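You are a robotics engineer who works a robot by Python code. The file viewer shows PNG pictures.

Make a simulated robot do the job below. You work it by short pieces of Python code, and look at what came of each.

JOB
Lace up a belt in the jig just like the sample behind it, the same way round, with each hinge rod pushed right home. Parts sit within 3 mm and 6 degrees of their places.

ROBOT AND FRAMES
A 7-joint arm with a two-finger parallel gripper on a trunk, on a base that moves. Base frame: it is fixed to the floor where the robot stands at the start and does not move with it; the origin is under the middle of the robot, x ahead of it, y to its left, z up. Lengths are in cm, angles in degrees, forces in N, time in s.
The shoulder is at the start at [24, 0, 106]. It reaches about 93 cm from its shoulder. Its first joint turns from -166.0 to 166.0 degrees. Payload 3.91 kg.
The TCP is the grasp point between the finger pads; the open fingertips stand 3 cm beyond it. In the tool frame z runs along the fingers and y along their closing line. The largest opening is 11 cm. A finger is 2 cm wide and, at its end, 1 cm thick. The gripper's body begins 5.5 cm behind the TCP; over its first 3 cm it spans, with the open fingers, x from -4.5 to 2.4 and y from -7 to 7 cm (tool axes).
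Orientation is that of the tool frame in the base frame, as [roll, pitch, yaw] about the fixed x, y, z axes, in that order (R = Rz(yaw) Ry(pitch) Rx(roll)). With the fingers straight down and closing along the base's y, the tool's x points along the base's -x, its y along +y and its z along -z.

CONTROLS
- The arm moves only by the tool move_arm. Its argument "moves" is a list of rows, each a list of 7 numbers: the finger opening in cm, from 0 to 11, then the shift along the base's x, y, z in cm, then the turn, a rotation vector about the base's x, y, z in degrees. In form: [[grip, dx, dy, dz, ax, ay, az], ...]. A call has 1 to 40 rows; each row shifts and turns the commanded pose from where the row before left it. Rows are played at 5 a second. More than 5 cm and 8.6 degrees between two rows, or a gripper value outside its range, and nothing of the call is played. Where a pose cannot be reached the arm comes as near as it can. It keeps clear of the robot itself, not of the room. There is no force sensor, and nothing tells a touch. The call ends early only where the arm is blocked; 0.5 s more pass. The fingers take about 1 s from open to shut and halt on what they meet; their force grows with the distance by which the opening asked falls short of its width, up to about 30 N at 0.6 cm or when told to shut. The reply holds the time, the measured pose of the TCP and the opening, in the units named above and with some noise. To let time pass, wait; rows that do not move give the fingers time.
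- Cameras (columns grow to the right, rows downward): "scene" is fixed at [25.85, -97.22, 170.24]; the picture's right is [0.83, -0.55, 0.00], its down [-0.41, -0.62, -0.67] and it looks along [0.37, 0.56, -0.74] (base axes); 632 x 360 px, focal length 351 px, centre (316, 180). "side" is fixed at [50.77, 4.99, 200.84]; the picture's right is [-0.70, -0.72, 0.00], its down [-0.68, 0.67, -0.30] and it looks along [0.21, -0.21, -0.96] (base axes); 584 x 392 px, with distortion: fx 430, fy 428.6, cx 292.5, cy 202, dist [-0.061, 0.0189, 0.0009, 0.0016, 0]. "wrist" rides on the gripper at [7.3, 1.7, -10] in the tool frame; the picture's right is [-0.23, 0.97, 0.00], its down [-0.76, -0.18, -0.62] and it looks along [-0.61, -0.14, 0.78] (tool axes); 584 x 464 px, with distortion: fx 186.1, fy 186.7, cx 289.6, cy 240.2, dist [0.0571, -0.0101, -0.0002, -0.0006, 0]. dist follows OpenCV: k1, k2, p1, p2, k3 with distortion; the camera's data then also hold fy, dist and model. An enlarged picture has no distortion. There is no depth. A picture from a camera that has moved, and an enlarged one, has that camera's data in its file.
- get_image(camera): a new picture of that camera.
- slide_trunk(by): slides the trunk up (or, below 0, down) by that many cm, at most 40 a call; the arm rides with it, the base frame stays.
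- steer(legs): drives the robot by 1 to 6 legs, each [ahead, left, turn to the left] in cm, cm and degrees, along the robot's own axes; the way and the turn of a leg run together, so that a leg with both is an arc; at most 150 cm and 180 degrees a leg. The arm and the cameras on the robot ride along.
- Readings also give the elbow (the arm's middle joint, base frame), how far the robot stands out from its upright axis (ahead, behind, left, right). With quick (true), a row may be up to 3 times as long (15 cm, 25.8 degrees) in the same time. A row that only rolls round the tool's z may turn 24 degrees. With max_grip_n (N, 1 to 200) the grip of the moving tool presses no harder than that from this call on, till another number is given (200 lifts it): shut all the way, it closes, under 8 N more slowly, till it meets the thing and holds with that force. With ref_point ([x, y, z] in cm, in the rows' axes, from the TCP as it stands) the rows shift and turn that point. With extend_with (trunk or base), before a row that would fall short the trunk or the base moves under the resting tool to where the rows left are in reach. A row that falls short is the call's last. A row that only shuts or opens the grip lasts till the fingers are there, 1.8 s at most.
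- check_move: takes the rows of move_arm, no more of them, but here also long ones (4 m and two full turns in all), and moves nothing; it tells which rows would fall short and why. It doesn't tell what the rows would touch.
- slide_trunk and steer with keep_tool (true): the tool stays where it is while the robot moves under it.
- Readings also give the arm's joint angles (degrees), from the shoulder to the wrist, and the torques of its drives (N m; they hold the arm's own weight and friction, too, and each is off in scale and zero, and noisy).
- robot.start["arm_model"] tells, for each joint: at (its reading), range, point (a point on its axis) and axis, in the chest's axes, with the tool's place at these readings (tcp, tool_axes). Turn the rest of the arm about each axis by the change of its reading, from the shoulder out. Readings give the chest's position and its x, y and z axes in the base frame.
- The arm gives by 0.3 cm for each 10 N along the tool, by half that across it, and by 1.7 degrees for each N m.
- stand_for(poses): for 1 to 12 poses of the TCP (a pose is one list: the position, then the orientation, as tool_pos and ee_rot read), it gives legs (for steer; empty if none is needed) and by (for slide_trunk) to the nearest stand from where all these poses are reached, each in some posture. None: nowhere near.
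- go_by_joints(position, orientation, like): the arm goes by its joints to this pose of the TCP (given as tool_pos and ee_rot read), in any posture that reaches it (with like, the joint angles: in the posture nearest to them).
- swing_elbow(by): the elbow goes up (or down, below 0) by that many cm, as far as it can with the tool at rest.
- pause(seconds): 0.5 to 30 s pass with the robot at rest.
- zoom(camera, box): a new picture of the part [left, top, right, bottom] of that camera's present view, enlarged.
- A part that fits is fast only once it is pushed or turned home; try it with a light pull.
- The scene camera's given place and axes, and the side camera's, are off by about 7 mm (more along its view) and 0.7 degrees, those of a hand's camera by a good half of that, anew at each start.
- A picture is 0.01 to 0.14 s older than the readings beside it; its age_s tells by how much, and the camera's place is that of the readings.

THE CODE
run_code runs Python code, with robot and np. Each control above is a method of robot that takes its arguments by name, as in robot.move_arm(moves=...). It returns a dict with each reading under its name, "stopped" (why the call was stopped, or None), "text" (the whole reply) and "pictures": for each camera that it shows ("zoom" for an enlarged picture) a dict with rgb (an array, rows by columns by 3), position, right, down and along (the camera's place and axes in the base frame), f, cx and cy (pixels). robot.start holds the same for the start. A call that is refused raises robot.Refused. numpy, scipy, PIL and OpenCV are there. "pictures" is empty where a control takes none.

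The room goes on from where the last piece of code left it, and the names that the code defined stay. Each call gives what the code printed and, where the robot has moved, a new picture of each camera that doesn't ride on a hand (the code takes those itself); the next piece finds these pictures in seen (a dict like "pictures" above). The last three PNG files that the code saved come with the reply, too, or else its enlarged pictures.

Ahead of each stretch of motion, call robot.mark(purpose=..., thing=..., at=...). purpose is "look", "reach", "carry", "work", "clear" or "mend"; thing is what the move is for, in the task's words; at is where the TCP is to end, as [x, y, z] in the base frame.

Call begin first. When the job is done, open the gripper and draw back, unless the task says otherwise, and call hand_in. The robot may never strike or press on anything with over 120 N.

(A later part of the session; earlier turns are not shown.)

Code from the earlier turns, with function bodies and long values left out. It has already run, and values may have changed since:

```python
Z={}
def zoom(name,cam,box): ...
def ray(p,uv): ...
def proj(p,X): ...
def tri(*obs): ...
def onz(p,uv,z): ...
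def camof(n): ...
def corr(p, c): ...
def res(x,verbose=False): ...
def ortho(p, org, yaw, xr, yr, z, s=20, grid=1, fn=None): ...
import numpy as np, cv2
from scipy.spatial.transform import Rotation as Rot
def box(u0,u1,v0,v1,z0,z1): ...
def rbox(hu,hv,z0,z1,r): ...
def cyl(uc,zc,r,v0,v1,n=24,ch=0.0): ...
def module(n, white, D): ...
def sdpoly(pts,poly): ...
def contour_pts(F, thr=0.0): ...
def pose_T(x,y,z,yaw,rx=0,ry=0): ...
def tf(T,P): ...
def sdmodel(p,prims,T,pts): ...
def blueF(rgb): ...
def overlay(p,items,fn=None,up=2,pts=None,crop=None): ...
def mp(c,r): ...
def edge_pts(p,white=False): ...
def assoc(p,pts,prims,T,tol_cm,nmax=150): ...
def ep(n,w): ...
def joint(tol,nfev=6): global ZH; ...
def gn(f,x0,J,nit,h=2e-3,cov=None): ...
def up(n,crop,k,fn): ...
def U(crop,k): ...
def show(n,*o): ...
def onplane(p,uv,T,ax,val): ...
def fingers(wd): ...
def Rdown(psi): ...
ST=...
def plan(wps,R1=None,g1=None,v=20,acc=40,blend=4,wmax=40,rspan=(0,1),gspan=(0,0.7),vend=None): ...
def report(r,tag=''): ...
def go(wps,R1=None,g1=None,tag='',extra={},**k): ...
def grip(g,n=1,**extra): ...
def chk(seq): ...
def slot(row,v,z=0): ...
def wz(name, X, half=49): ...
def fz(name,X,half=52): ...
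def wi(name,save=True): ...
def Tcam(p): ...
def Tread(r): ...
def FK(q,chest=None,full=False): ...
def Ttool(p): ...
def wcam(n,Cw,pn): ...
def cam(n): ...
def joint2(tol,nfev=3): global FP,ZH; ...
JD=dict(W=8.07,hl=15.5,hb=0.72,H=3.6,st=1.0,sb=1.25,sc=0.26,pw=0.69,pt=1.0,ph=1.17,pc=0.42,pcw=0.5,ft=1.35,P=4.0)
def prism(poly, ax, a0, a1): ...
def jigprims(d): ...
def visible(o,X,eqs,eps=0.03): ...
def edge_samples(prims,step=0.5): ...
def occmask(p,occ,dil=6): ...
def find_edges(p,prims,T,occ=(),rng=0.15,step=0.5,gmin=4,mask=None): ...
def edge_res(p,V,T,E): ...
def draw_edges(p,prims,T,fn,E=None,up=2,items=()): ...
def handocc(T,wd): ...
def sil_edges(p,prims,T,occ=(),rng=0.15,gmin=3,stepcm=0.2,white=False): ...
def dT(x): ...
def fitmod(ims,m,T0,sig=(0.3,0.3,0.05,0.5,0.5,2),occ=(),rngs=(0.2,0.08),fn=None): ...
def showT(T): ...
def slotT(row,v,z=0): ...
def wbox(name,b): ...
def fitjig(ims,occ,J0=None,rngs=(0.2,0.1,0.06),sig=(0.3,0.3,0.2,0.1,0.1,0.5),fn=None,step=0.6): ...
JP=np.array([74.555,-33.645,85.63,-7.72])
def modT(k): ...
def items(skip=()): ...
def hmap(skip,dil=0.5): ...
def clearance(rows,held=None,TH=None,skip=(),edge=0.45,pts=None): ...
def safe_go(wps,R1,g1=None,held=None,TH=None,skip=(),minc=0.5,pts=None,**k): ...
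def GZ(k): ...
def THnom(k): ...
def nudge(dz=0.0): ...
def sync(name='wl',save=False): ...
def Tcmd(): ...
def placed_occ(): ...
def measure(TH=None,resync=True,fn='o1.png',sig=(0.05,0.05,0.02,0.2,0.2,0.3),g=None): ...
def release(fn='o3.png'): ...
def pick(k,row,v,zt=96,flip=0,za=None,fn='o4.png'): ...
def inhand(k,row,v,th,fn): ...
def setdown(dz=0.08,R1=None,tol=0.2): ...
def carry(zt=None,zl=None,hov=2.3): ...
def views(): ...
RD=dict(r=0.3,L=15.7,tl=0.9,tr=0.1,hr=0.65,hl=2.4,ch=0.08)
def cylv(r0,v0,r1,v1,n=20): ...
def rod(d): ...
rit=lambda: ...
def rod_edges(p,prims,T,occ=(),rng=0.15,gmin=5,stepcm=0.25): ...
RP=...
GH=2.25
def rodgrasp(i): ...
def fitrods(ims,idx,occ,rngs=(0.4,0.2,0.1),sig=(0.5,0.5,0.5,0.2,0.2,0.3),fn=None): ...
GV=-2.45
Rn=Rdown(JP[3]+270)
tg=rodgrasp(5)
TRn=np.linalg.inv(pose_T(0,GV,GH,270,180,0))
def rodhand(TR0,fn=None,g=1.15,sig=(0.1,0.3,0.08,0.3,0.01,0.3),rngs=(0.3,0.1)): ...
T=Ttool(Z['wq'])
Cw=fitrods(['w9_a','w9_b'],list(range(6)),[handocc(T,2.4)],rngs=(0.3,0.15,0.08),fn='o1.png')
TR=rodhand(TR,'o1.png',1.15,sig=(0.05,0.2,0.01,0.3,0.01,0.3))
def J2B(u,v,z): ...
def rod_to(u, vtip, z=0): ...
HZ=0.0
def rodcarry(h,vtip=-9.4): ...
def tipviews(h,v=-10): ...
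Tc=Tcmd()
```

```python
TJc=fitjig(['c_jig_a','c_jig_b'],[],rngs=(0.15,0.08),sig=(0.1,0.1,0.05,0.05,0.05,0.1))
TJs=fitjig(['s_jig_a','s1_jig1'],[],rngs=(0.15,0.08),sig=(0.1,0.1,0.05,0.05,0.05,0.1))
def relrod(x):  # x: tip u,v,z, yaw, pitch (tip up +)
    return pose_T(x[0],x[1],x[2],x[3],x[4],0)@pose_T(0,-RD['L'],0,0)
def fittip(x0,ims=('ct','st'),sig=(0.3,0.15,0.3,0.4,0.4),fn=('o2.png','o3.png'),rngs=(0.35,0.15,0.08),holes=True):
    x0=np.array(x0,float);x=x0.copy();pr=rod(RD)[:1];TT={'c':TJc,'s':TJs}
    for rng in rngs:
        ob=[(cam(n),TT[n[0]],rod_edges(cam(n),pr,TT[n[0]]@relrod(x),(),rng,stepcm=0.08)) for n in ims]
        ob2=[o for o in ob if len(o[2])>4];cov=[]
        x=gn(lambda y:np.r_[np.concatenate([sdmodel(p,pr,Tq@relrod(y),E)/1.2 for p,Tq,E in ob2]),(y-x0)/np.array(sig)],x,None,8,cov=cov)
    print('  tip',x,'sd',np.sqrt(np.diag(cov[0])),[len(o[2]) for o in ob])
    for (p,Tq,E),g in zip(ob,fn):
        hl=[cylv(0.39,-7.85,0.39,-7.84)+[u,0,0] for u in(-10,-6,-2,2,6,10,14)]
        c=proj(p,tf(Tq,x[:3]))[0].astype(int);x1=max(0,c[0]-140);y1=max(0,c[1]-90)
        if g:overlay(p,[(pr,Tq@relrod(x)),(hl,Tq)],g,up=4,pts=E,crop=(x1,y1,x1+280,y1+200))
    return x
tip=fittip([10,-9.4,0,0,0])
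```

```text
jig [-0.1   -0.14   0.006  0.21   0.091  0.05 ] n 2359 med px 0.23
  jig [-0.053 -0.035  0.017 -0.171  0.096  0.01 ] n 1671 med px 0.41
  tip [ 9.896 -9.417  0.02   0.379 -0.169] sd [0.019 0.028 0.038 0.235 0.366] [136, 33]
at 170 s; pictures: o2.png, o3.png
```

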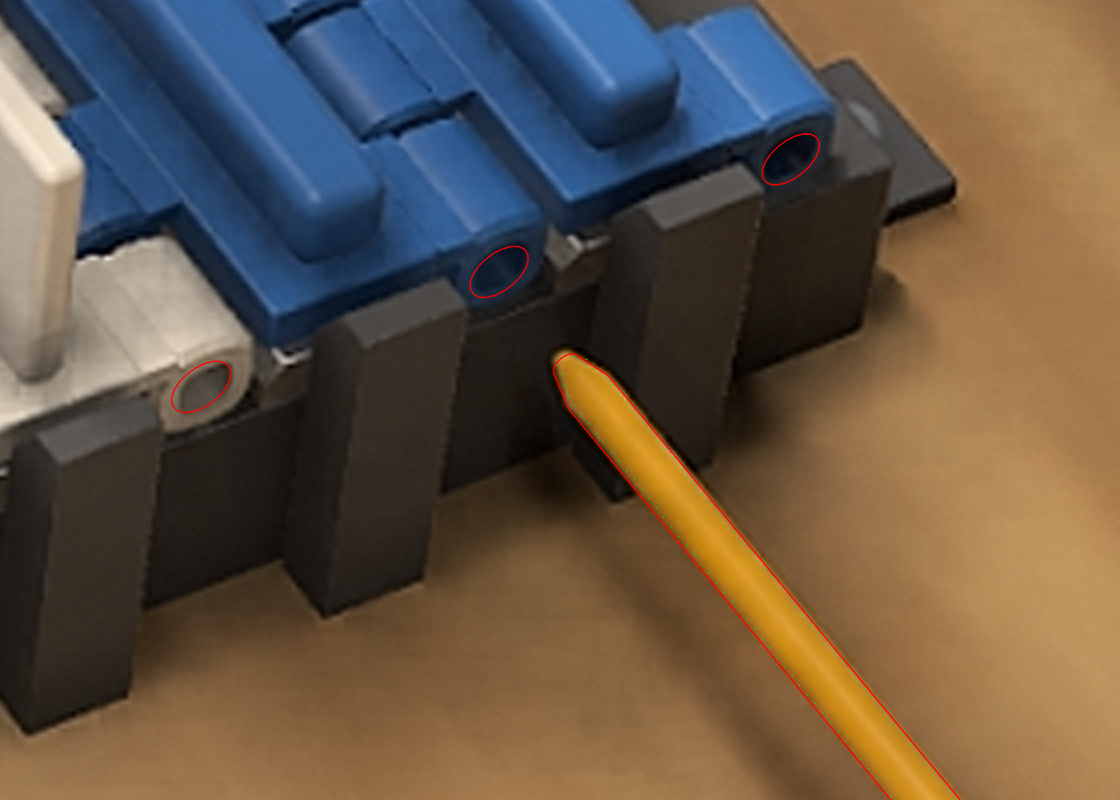

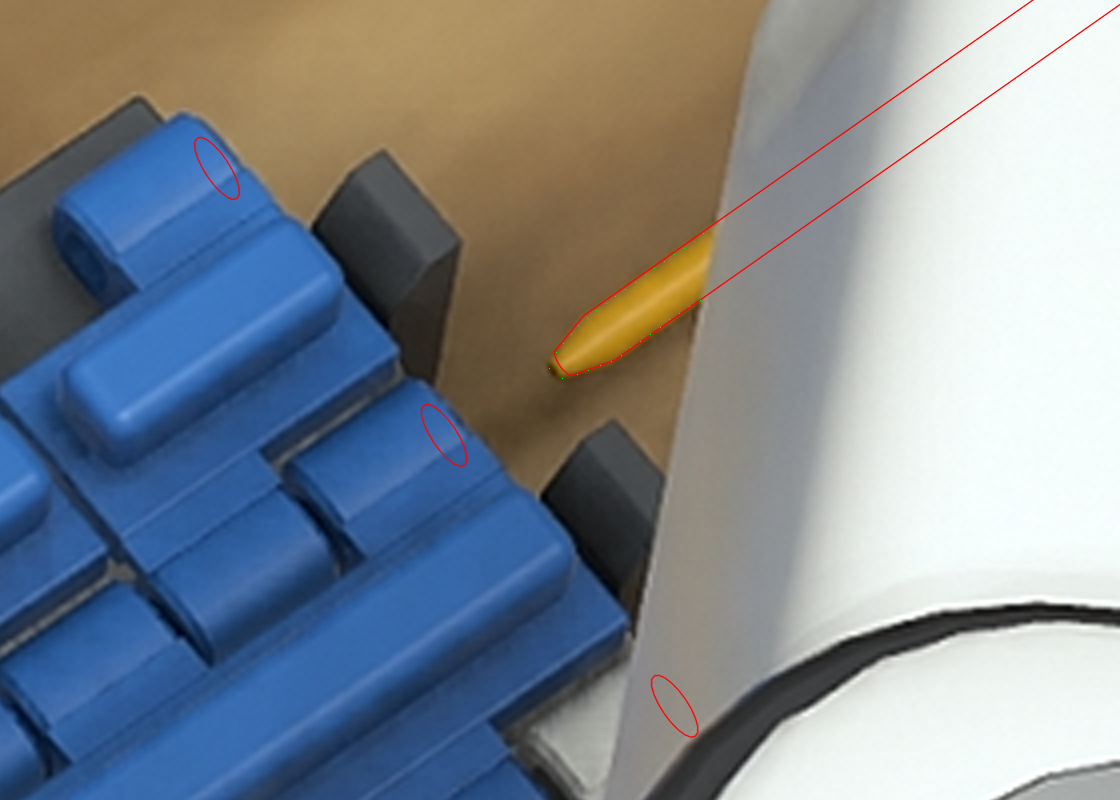

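```python
robot.mark(purpose='work',thing='hinge rod for rows 6 and 7',at=list(map(float,rod_to(10,7.6))))
RJ=pose_T(*JP)[:3,:3];p0=ST['p']
Rc=Rot.from_rotvec([0,0,np.radians(-0.25)])*Rn
go([p0+RJ@[0.02,1.0,0],p0+RJ@[0.02,5.5,0]],Rc,v=4,acc=8,blend=0.4,rspan=(0,0.2))
TR2=rodhand(TR,'o1.png',1.15,sig=(0.05,0.3,0.01,0.3,0.01,0.3))
fz('ct',J2B(10,-10,0),45);overlay(cam('ct'),[],'o2.png');
```

```text
t=171.8 pos [ 81.54 -56.44  87.93] err [-0.042 -0.001  0.05 ] roterr [-0.1   0.01  0.17] grip 1.12 J [-35.5, 102.8, 96.0, 105.4, 79.0, 81.0, 29.5] tq [-0.31, 17.38, -9.21, -1.52, -0.04, -0.05, -0.02]  
  camera says off [0.093 0.047 0.086] rot [0.01 0.11 0.12]
  rod in hand [ 0.003 -0.105  0.001  0.023 -0.    -0.002] 29
at 172 s; pictures: scene, side, o1.png, o2.png
```

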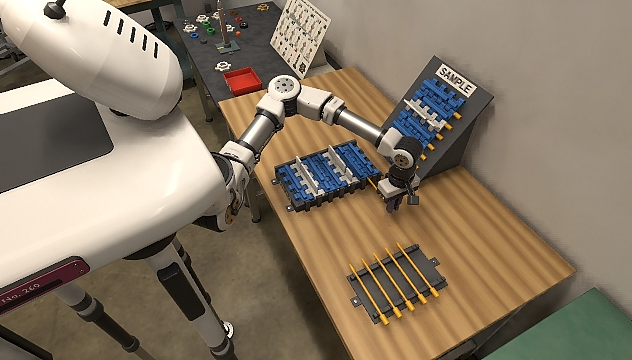

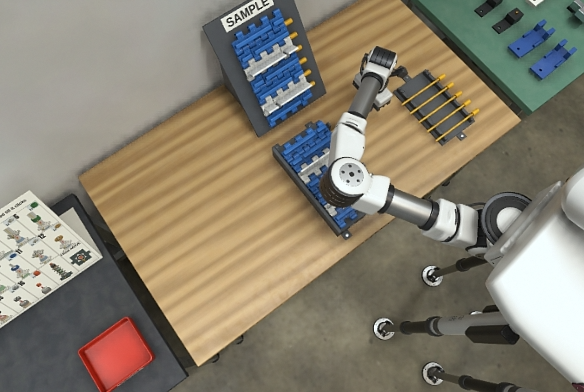

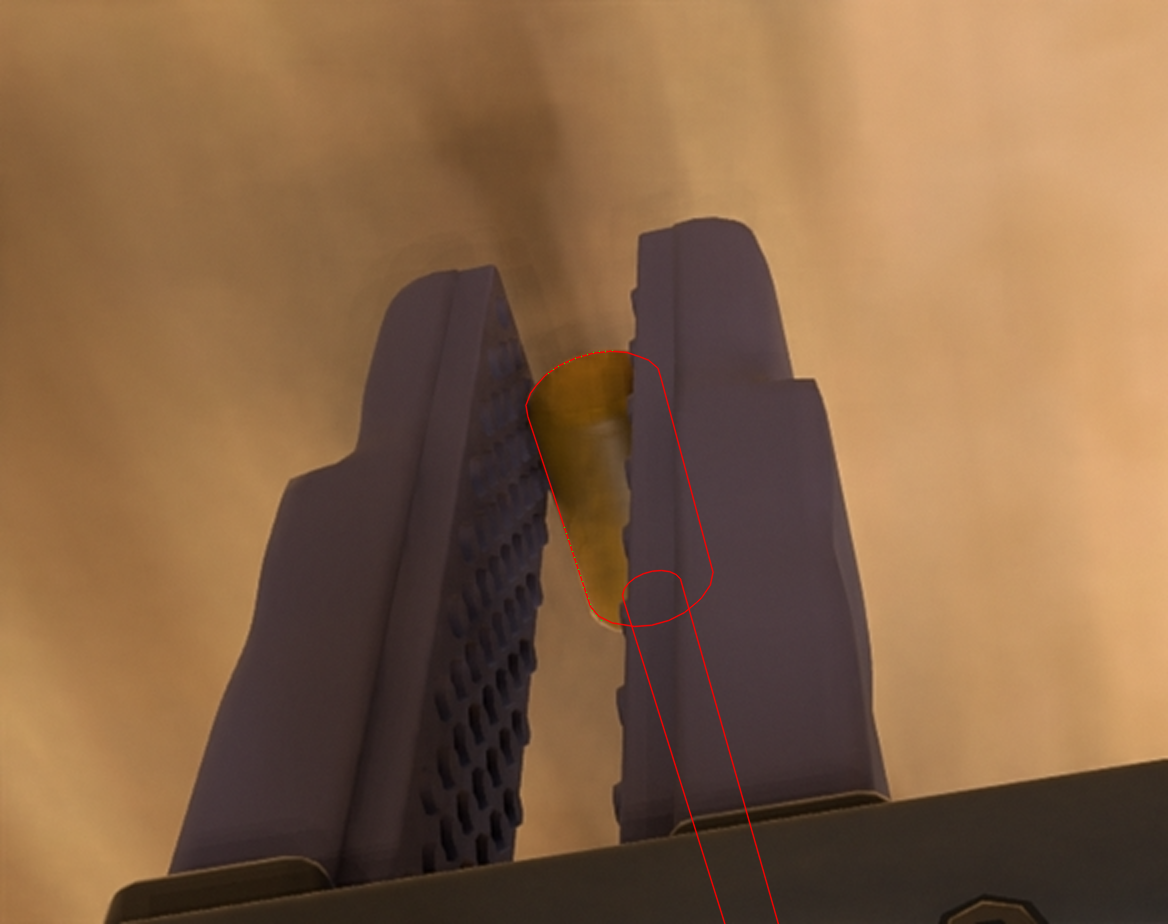

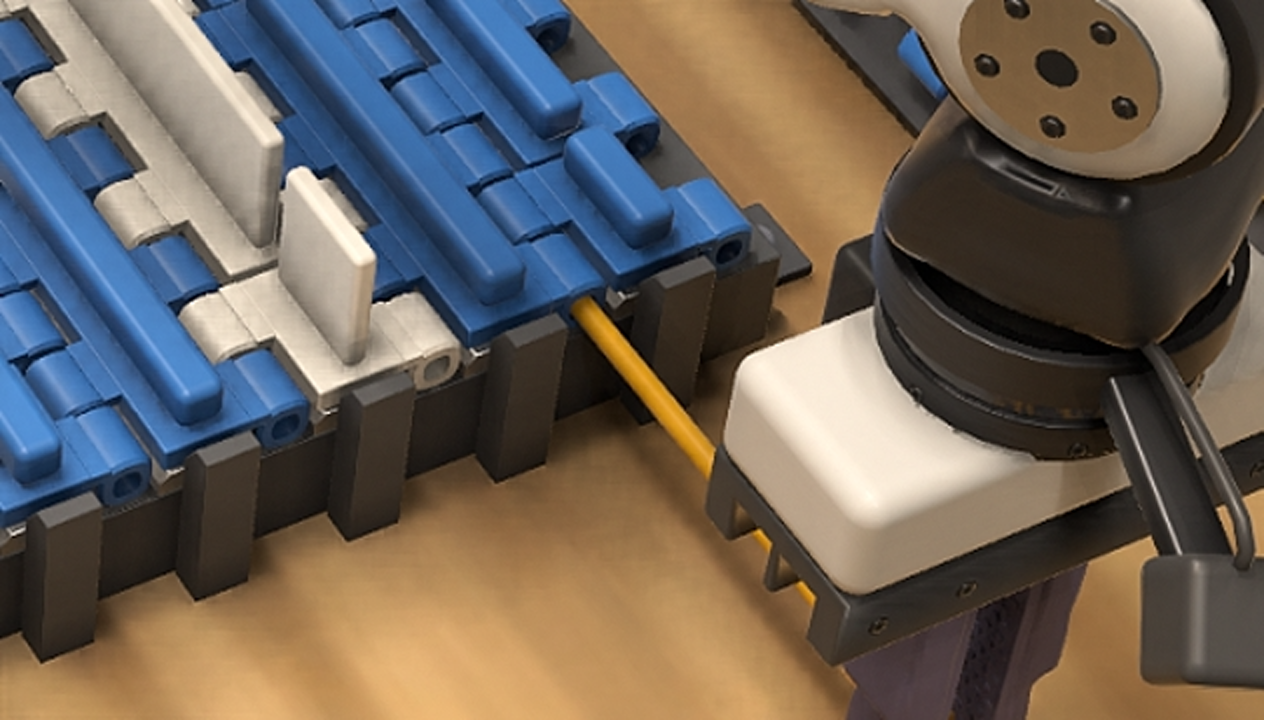

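```python
p0=ST['p'];go([p0+RJ@[0,10.3,0]],v=6,acc=10)
RODS_IN=[]
def headmeas(TR0,fn='o1.png',g=1.15,fitrod=True):
    T=sync('wh');vs=[wbox('wh_a',(90,110,290,270)),wbox('wh_b',(270,110,470,270)),wbox('wh_m',(200,150,360,277)),wbox('wh_d',(380,100,584,262))]
    occ=[handocc(T,g),(rod(RD),T@TR0)]+placed_occ()+[(rod(RD),pose_T(*JP)@pose_T(-10+4*h,-7.8,0,0)) for h in RODS_IN]
    Tj=fitjig(vs,occ,rngs=(0.25,0.12,0.06),sig=(0.15,0.15,0.1,0.3,0.3,0.3),step=0.5)
    TR1=rodhand(TR0,None,g,sig=(0.05,0.3,0.01,0.3,0.01,0.3)) if fitrod else TR0
    e=showT(np.linalg.inv(Tj)@T@TR1);pv=(pose_T(*JP)@np.linalg.inv(Tj)@T)[:3,3]
    print('  shoulder in jig',e,'| seen tool - cmd (jig axes)',RJ.T@(pv-ST['p']))
    if fn:draw_edges(cam('wh_m'),jigprims(JD),Tj,fn,items=[(rod(RD),T@TR1)])
    return e,TR1
e,TR2=headmeas(TR)
fz('ct',J2B(10,-6,0),45);overlay(cam('ct'),[],'o2.png');
```

```text
t=174.5 pos [ 83.02 -46.28  87.88] err [ 0.054 -0.047  0.   ] roterr [-0.2   0.03  0.17] grip 1.12 J [-48.1, 102.6, 95.7, 106.4, 79.3, 81.1, 41.1] tq [0.13, 16.95, -8.86, -2.02, -0.01, 0.02, -0.1]  
  camera says off [ 0.223 -0.039 -0.055] rot [-0.01  0.09  0.21]
  jig [ 0.159 -0.05  -0.047 -0.008 -0.327 -0.079] n 289 med px 0.33
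  camera says off [ 0.223 -0.039 -0.055] rot [-0.01  0.09  0.21]
  rod in hand [ 0.001 -0.099  0.001  0.032 -0.    -0.009] 29
  shoulder in jig [10.104 -8.939 -0.068  0.015  0.412  0.029] | seen tool - cmd (jig axes) [ 0.095  0.055 -0.068]
at 175 s; pictures: scene, side, o1.png, o2.png
```

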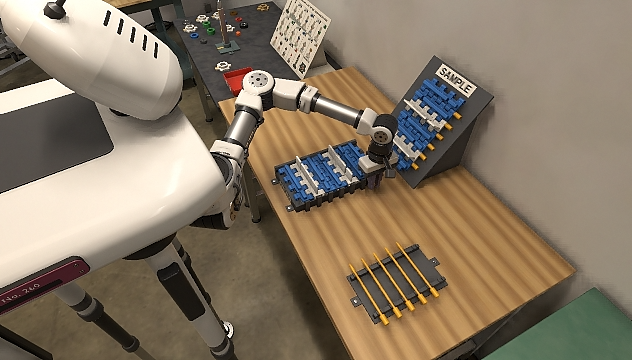

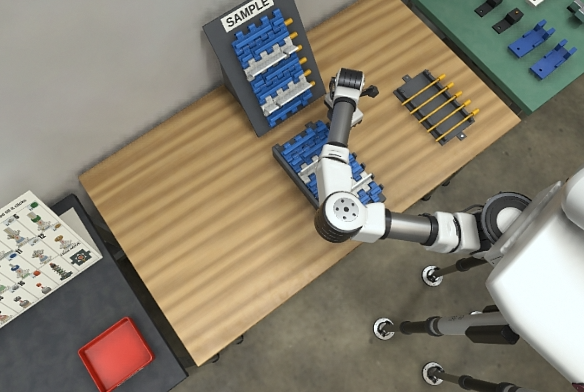

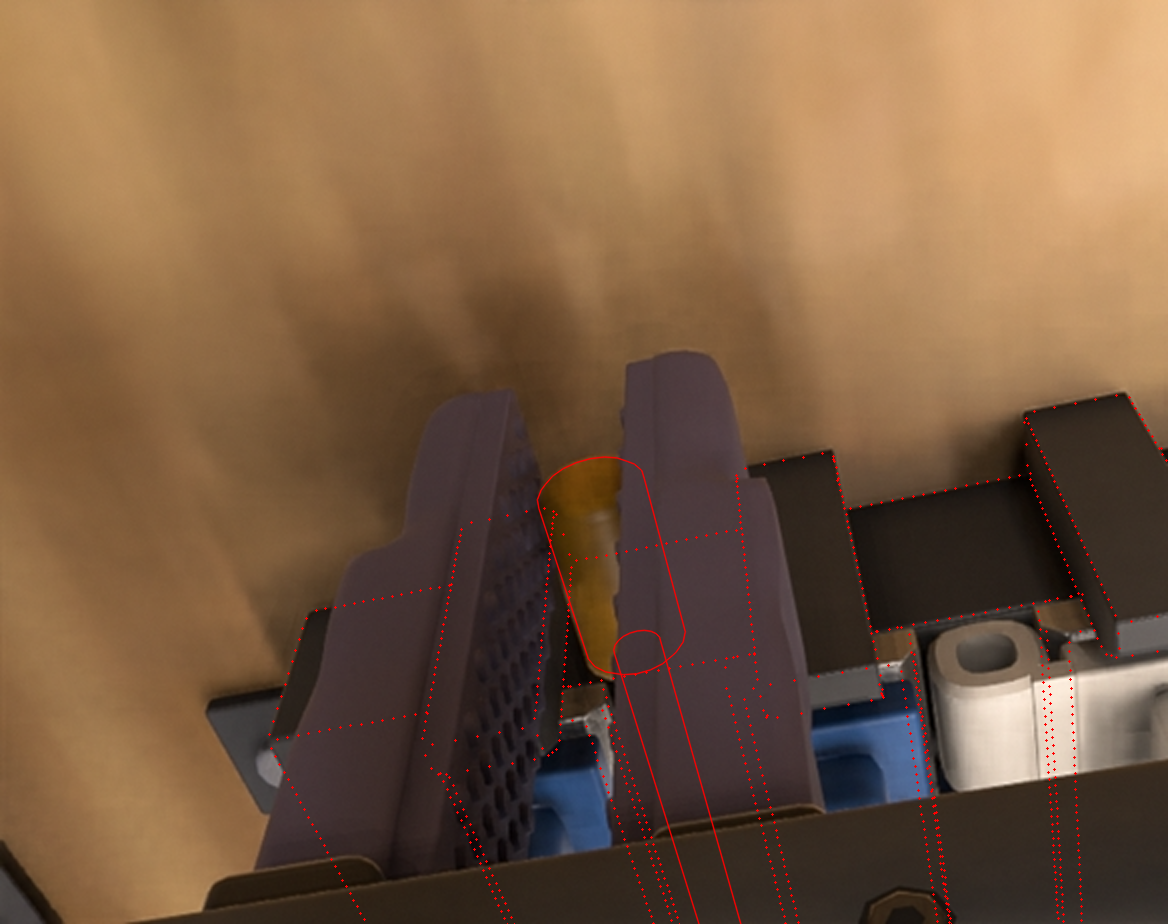

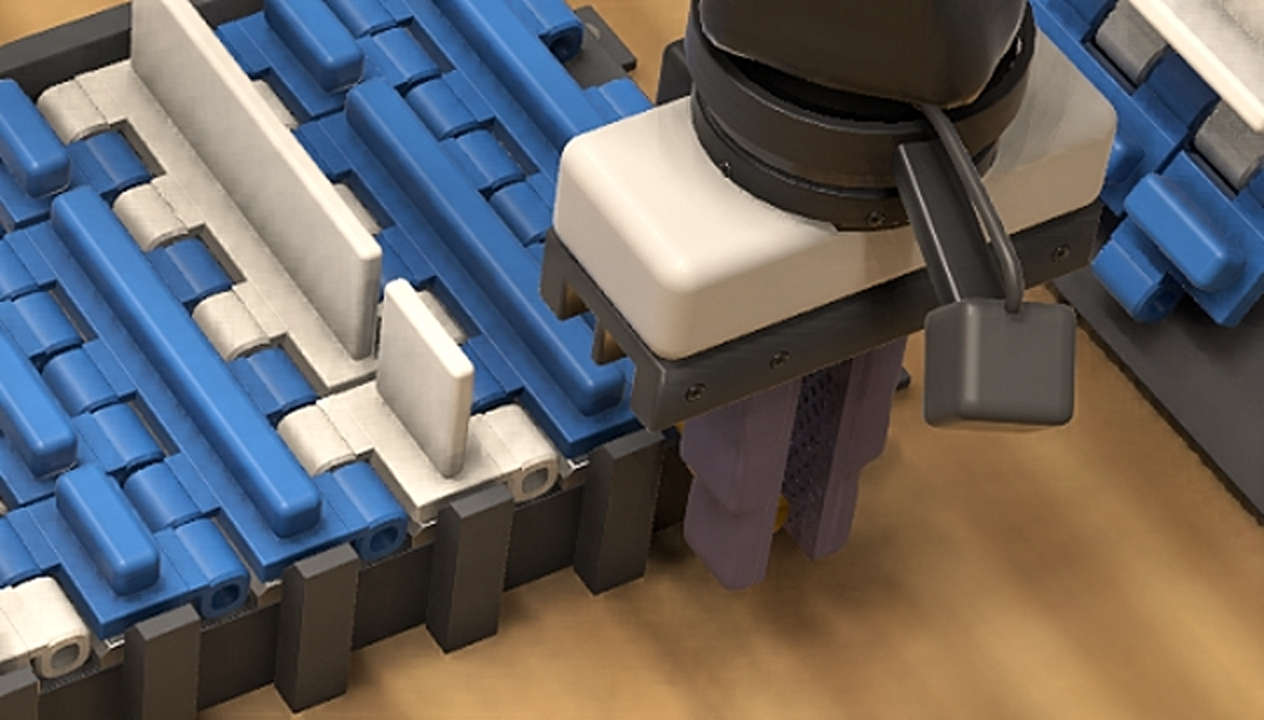

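```python
def force(r,r0):
    q=np.array(r['joint angles']);T0=FK(q);pt=lambda T:tf(T,[0,0,GH])[0]
    Jm=np.stack([(pt(FK(q+0.1*np.eye(7)[i]))-pt(T0))/100/np.radians(0.1) for i in range(7)],1)
    dt=np.array(r['joint torques'])-np.array(r0['joint torques']);w=1/np.array([0.4,0.7,0.4,0.35,0.08,0.08,0.05])
    F=np.linalg.lstsq(Jm.T*w[:,None],dt*w,rcond=None)[0];F=RJ.T@F;print('  push by the arm (u,v,z) N',F.round(1));return F
rfree=ST['last'];p0=ST['p']
r=go([p0+RJ@[-0.05,1.5,0.02]],v=2,acc=5);force(r,rfree)
e,TR2=headmeas(TR)
fz('ct',J2B(10,-6,0),45);overlay(cam('ct'),[],'o2.png');
```

```text
t=175.9 pos [ 83.08 -45.3   87.93] err [-0.038 -0.56   0.03 ] roterr [-0.5   0.07 -0.03] grip 1.12 J [-49.7, 102.5, 95.5, 106.5, 79.1, 80.9, 42.7] tq [-5.54, 18.08, -7.1, -4.23, 1.27, 1.64, -0.04]  
  push by the arm (u,v,z) N [-0.6  9.5  0.6]
  camera says off [ 0.011 -0.485 -0.06 ] rot [-0.48  0.04 -0.05]
  jig [ 0.037  0.043 -0.094  0.015 -0.26  -0.138] n 342 med px 0.34
  camera says off [ 0.011 -0.485 -0.06 ] rot [-0.48  0.04 -0.05]
  rod in hand [ 0.001 -0.098  0.001  0.029  0.    -0.016] 27
  shoulder in jig [10.049 -8.008 -0.008 -0.465  0.231 -0.178] | seen tool - cmd (jig axes) [ 0.075 -0.498 -0.008]
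at 176 s; pictures: scene, side, o1.png, o2.png
```

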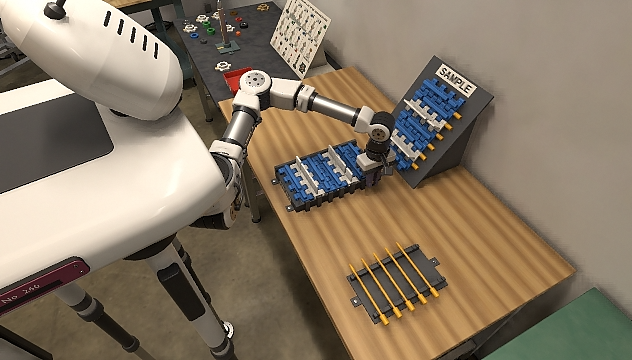

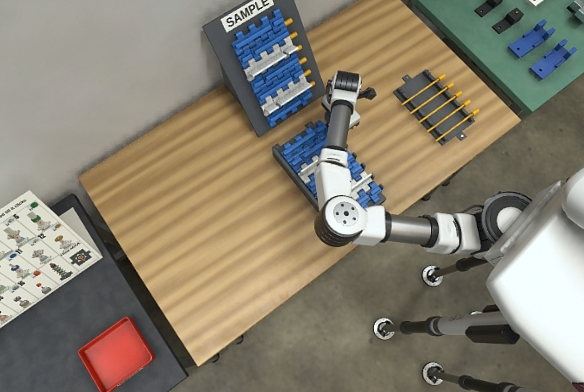

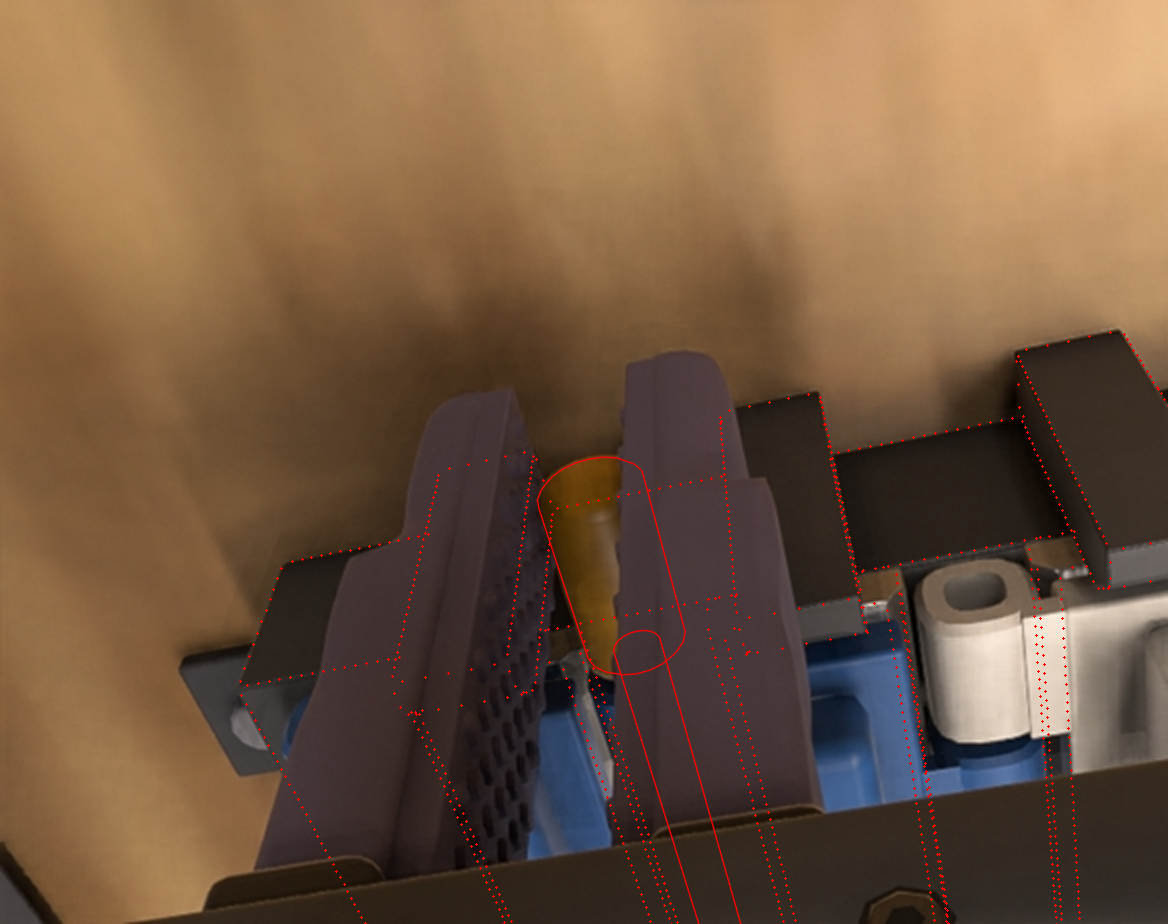

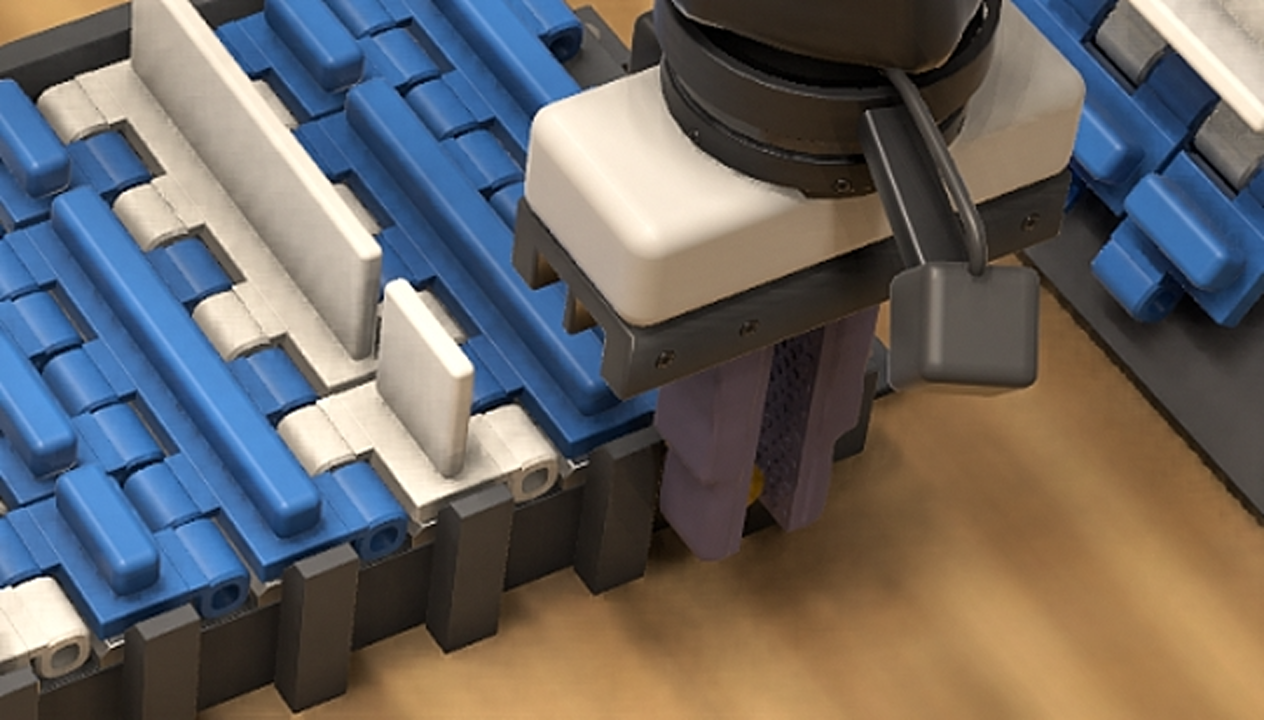

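```python
old=Z['ct']['rgb'].copy()
p0=ST['p'];r=go([p0+RJ@[0,0.55,0]],v=2,acc=5);force(r,rfree)
e,TR2=headmeas(TR)
fz('ct',J2B(10,-6,0),45);overlay(cam('ct'),[],'o2.png');
```

```text
t=177.1 pos [ 83.08 -44.88  88.02] err [-0.112 -0.685  0.12 ] roterr [-0.68  0.2   0.17] grip 1.17 J [-50.3, 102.4, 95.4, 106.5, 78.9, 80.9, 43.2] tq [-6.16, 19.39, -6.05, -3.93, 1.81, 2.16, -0.02]  
  push by the arm (u,v,z) N [-0.7 12.3 -0.5]
  camera says off [-0.029 -0.481  0.046] rot [-0.66  0.08  0.18]
  jig [ 0.02   0.09  -0.043  0.048 -0.313  0.012] n 325 med px 0.37
  camera says off [-0.029 -0.481  0.046] rot [-0.66  0.08  0.18]
  rod in hand [ 0.002 -0.479  0.001  0.047 -0.    -0.005] 27
  shoulder in jig [ 9.996 -7.922  0.04  -0.664  0.303 -0.083] | seen tool - cmd (jig axes) [ 0.027 -0.571  0.043]
at 177 s; pictures: scene, side, o1.png, o2.png
```

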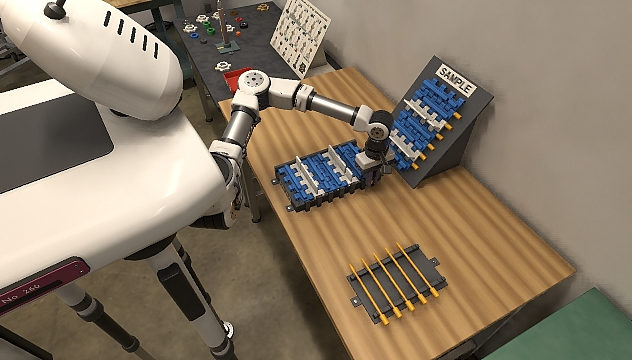

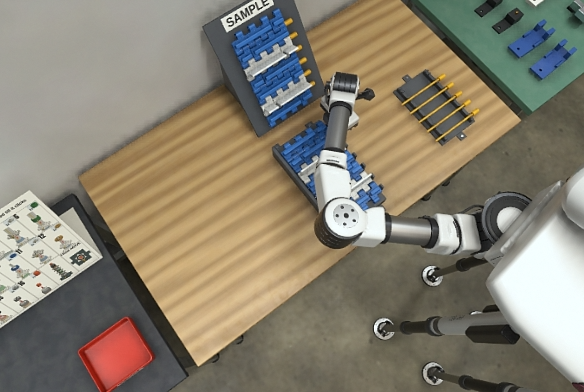

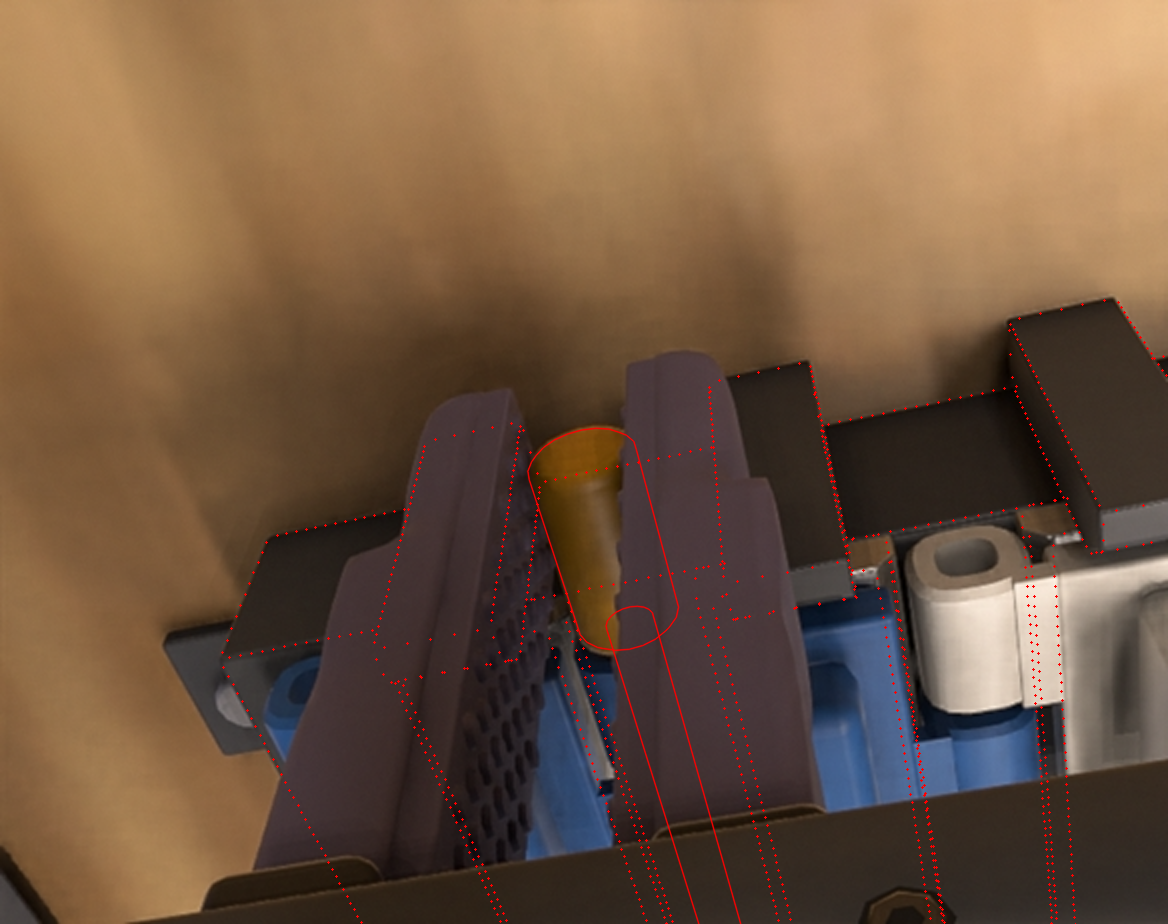

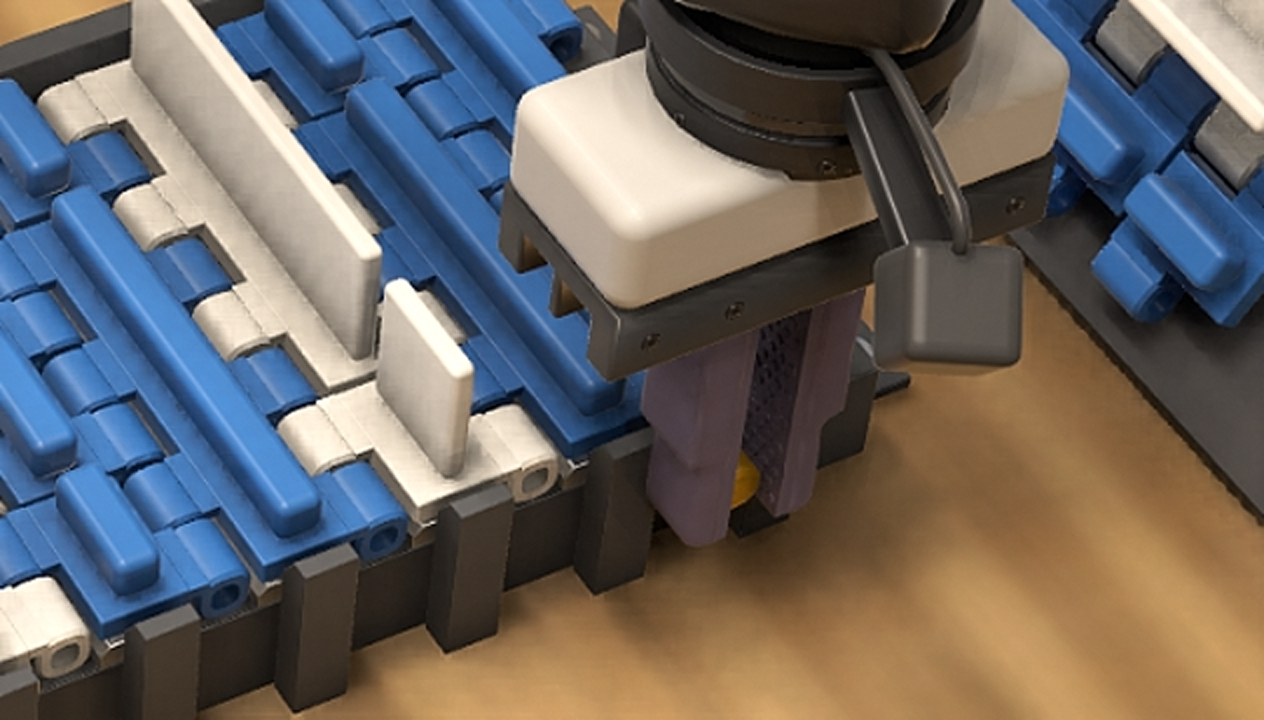

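```python
p0=ST['p'];r=go([p0+RJ@[0,-0.9,0]],v=2,acc=5);force(r,rfree)
e,TR3=headmeas(TR2)
```

```text
t=178.3 pos [ 83.12 -45.05  87.83] err [ 0.049  0.036 -0.07 ] roterr [-0.09  0.11  0.27] grip 1.17 J [-49.6, 102.6, 95.6, 106.5, 79.2, 81.2, 42.4] tq [0.06, 17.35, -9.29, -1.97, -0.01, -0.03, -0.09]  
  push by the arm (u,v,z) N [ 0.1 -0.1  1. ]
  camera says off [0.027 0.003 0.005] rot [0.02 0.17 0.26]
  jig [ 0.014 -0.037 -0.035  0.084 -0.185 -0.044] n 354 med px 0.34
  camera says off [0.027 0.003 0.005] rot [0.02 0.17 0.26]
  rod in hand [ 0.003 -0.481  0.002  0.075 -0.     0.   ] 27
  shoulder in jig [ 9.99  -8.174  0.041 -0.01   0.358  0.055] | seen tool - cmd (jig axes) [0.028 0.054 0.022]
at 178 s; pictures: scene, side, o1.png
```

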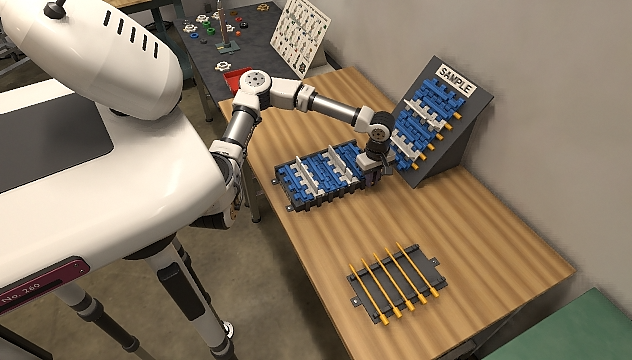

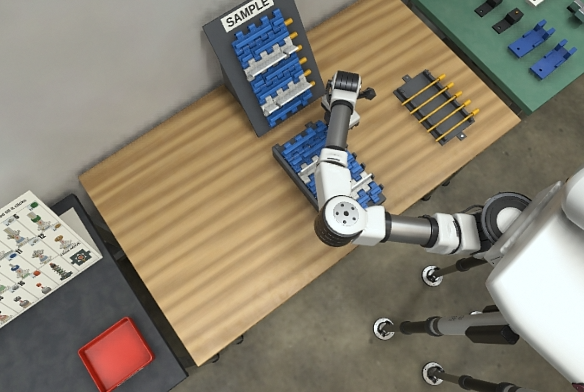

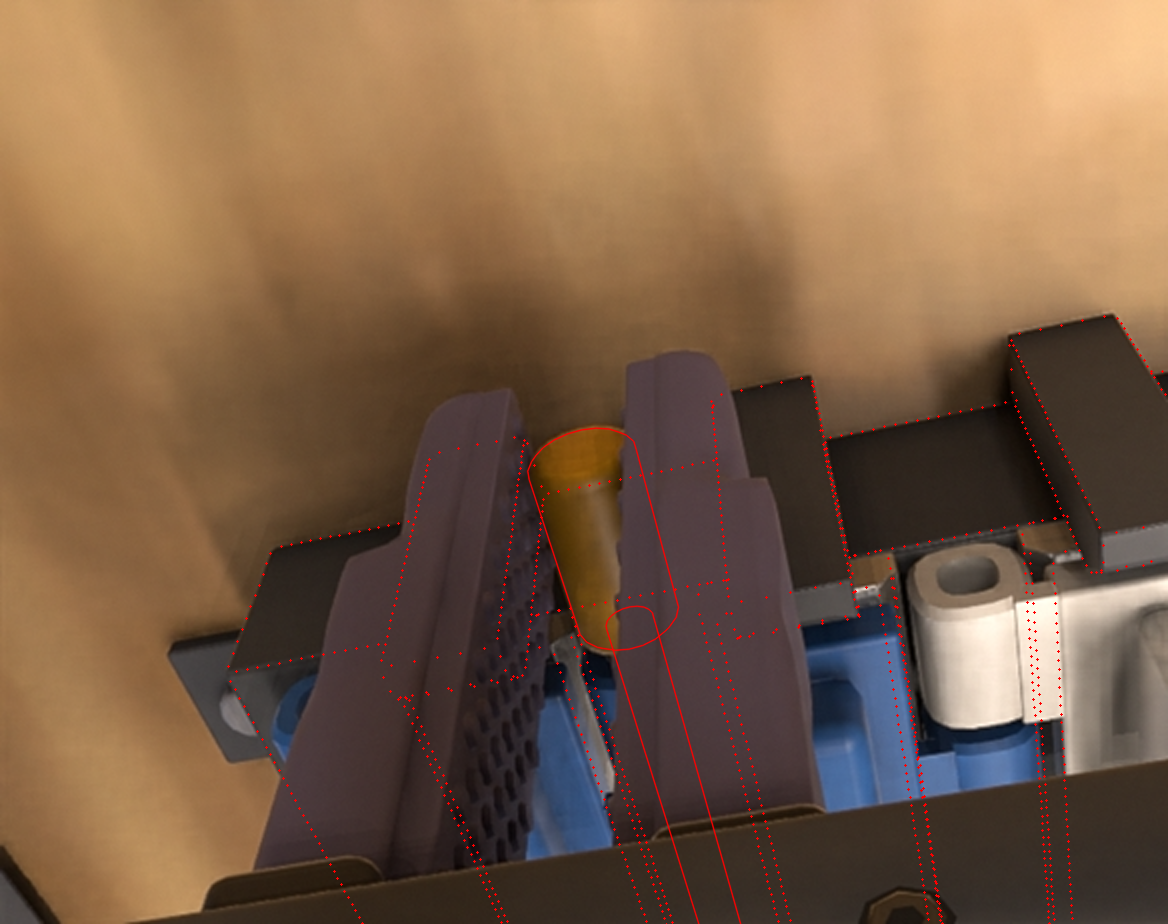

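```python
robot.mark(purpose='work',thing='hinge rod for rows 6 and 7, pressed home',at=list(map(float,J2B(10,-11.1,GH))))
grip(1.8)
p0=ST['p'];go([p0+RJ@[0,-1.75,0]],v=6,acc=20)
grip(0);rfree=ST['last']
p0=ST['p'];r=go([p0+RJ@[0,1.85,0]],v=2,acc=6);force(r,rfree)
def toolmeas(fn='o1.png',g=0.0):
    T=sync('wh');vs=[wbox('wh_a',(90,110,290,270)),wbox('wh_b',(270,110,470,270)),wbox('wh_m',(200,150,360,277)),wbox('wh_d',(380,100,584,262))]
    occ=[handocc(T,g)]+placed_occ()+[(rod(RD),pose_T(*JP)@pose_T(-10+4*h,-7.8,0,0)) for h in range(6)]
    Tj=fitjig(vs,occ,rngs=(0.25,0.12,0.06),sig=(0.15,0.15,0.1,0.3,0.3,0.3),step=0.5)
    e=tf(np.linalg.inv(Tj)@T,[-0.98,0,GH])[0];pv=(pose_T(*JP)@np.linalg.inv(Tj)@T)[:3,3]
    print('  finger front in jig',e,'-> shoulder',round(e[1]+RD['hl'],3),'| seen tool - cmd (jig axes)',RJ.T@(pv-ST['p']))
    if fn:draw_edges(cam('wh_m'),jigprims(JD),Tj,fn)
    return e
toolmeas()
fz('ct',J2B(10,-6,0),45);overlay(cam('ct'),[],'o2.png');
```

```text
grip t=178.9 pos [ 83.1  -45.18  88.  ] err [ 0.029 -0.094  0.1  ] roterr [ 0.03  0.2  -0.23] grip 1.76 J [-49.6, 102.6, 95.6, 106.5, 79.2, 81.2, 42.8] tq [0.19, 17.26, -8.88, -1.66, 0.02, 0.0, -0.15]  
 t=179.8 pos [ 82.76 -47.01  87.92] err [-0.076 -0.189  0.02 ] roterr [ 0.03  0.2  -0.23] grip 1.76 J [-47.6, 102.7, 95.6, 106.9, 79.2, 81.1, 40.5] tq [-0.19, 17.24, -9.1, -2.24, -0.07, -0.08, -0.09]  
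grip t=180.6 pos [ 82.76 -47.    87.93] err [-0.076 -0.179  0.03 ] roterr [ 0.03  0.2  -0.23] grip 0.0 J [-47.6, 102.7, 95.6, 106.9, 79.2, 81.1, 40.5] tq [-0.23, 16.67, -8.98, -1.99, -0.02, -0.04, -0.07]  
 t=182.3 pos [ 82.96 -45.84  87.92] err [-0.124 -0.853  0.02 ] roterr [-1.09  0.16 -0.83] grip 0.0 J [-49.4, 102.3, 95.3, 106.7, 78.8, 80.6, 42.9] tq [-11.39, 20.24, -4.4, -6.63, 3.11, 3.6, -0.07]  
  push by the arm (u,v,z) N [-0.4 21.4 -0.2]
  camera says off [-0.128 -0.94  -0.059] rot [-1.09  0.16 -0.78]
  jig [ 0.053 -0.058 -0.108  0.057 -0.24  -0.086] n 304 med px 0.34
  finger front in jig [  9.954 -10.033   0.019] -> shoulder -7.674 | seen tool - cmd (jig axes) [-0.028 -0.874  0.019]
at 182 s; pictures: scene, side, o1.png, o2.png
```

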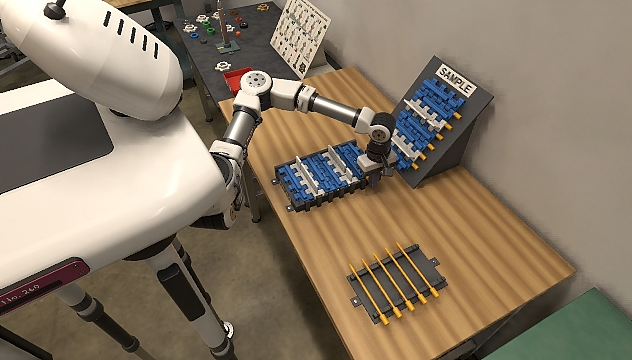

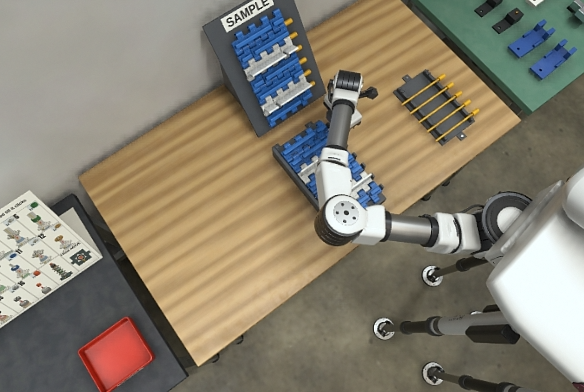

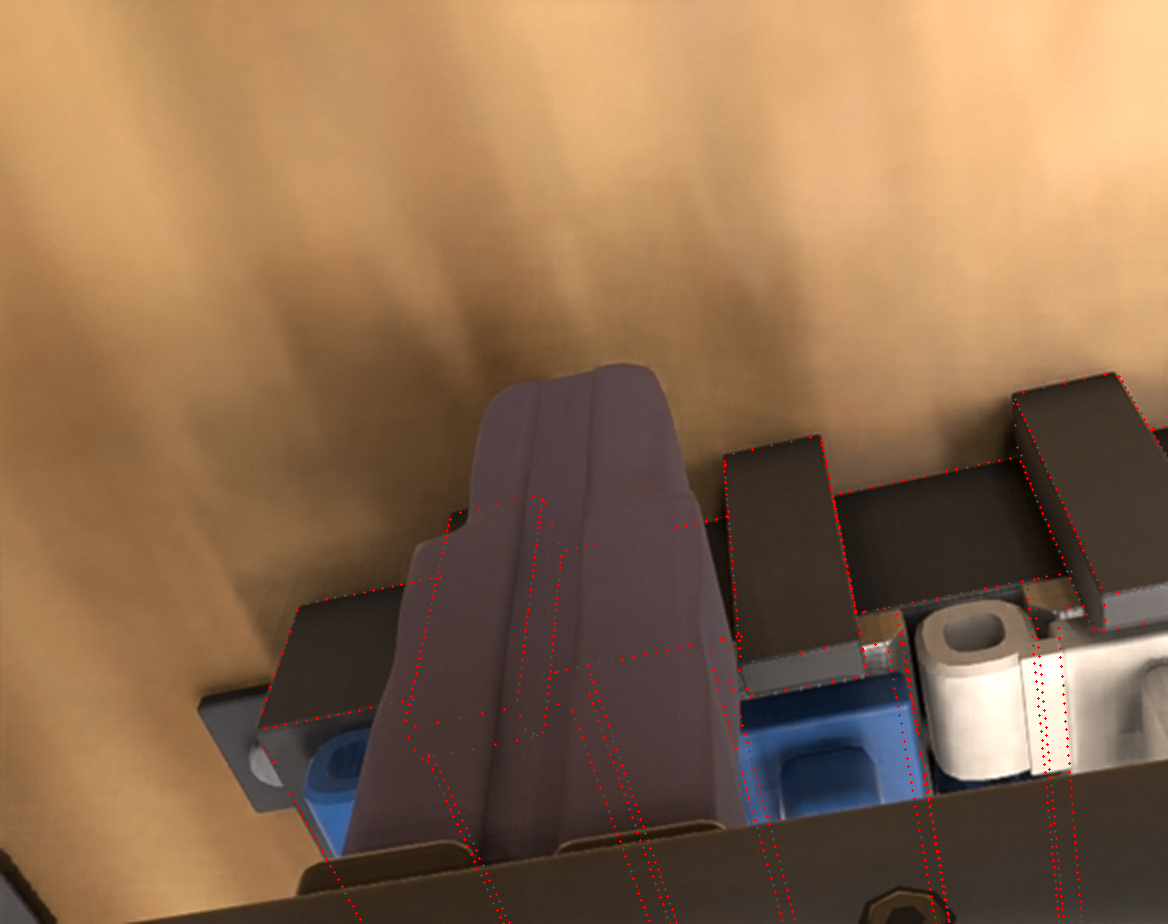

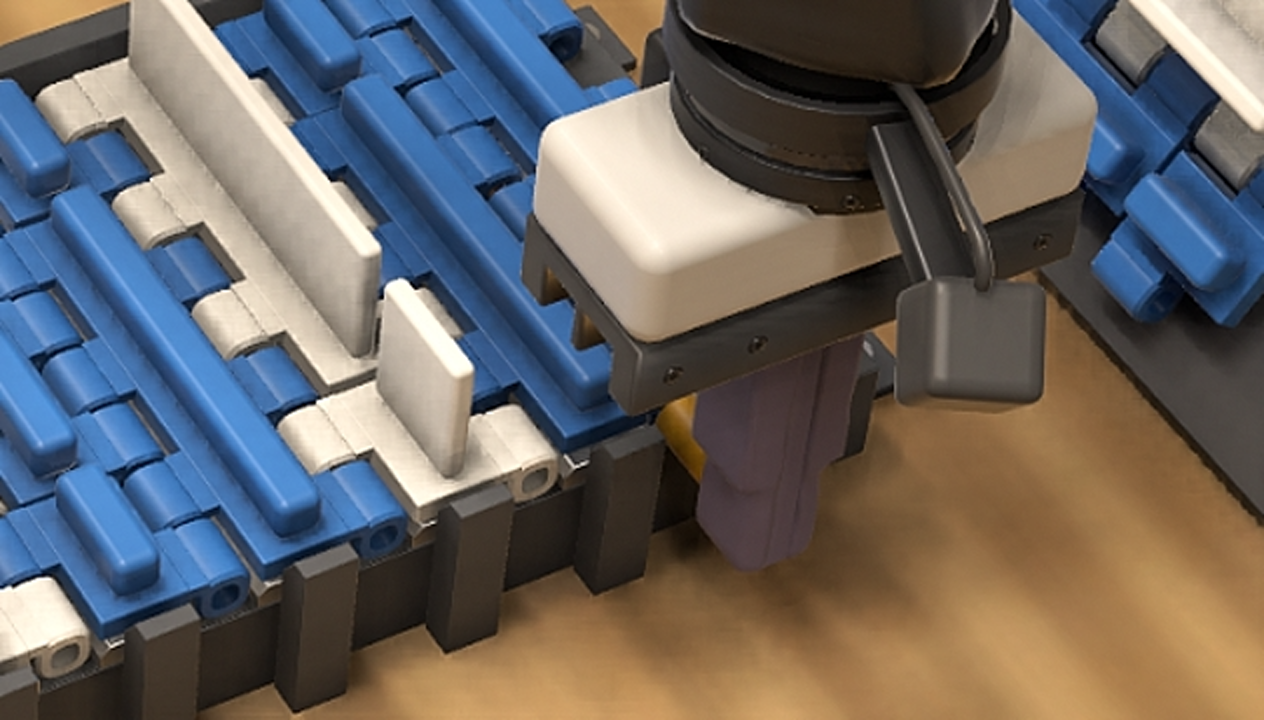

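```python
import inspect
print(ST['p'],ST['g'],RP)
print((ST['p']-np.array(JP[:3]))@RJ)
```

```text
[ 83.084 -44.987  87.9  ] 0 [array([ 57.86 , -78.897,  84.452,  -7.733]), array([ 61.62 , -79.388,  84.452,  -7.748]), array([ 65.378, -79.9  ,  84.452,  -7.753]), array([ 69.138, -80.394,  84.452,  -7.749]), array([ 72.895, -80.919,  84.452,  -7.759]), array([ 76.652, -81.412,  84.452,  -7.768])]
[  9.976 -10.094   2.27 ]
at 182 s; pictures: none, as the robot has not moved
```

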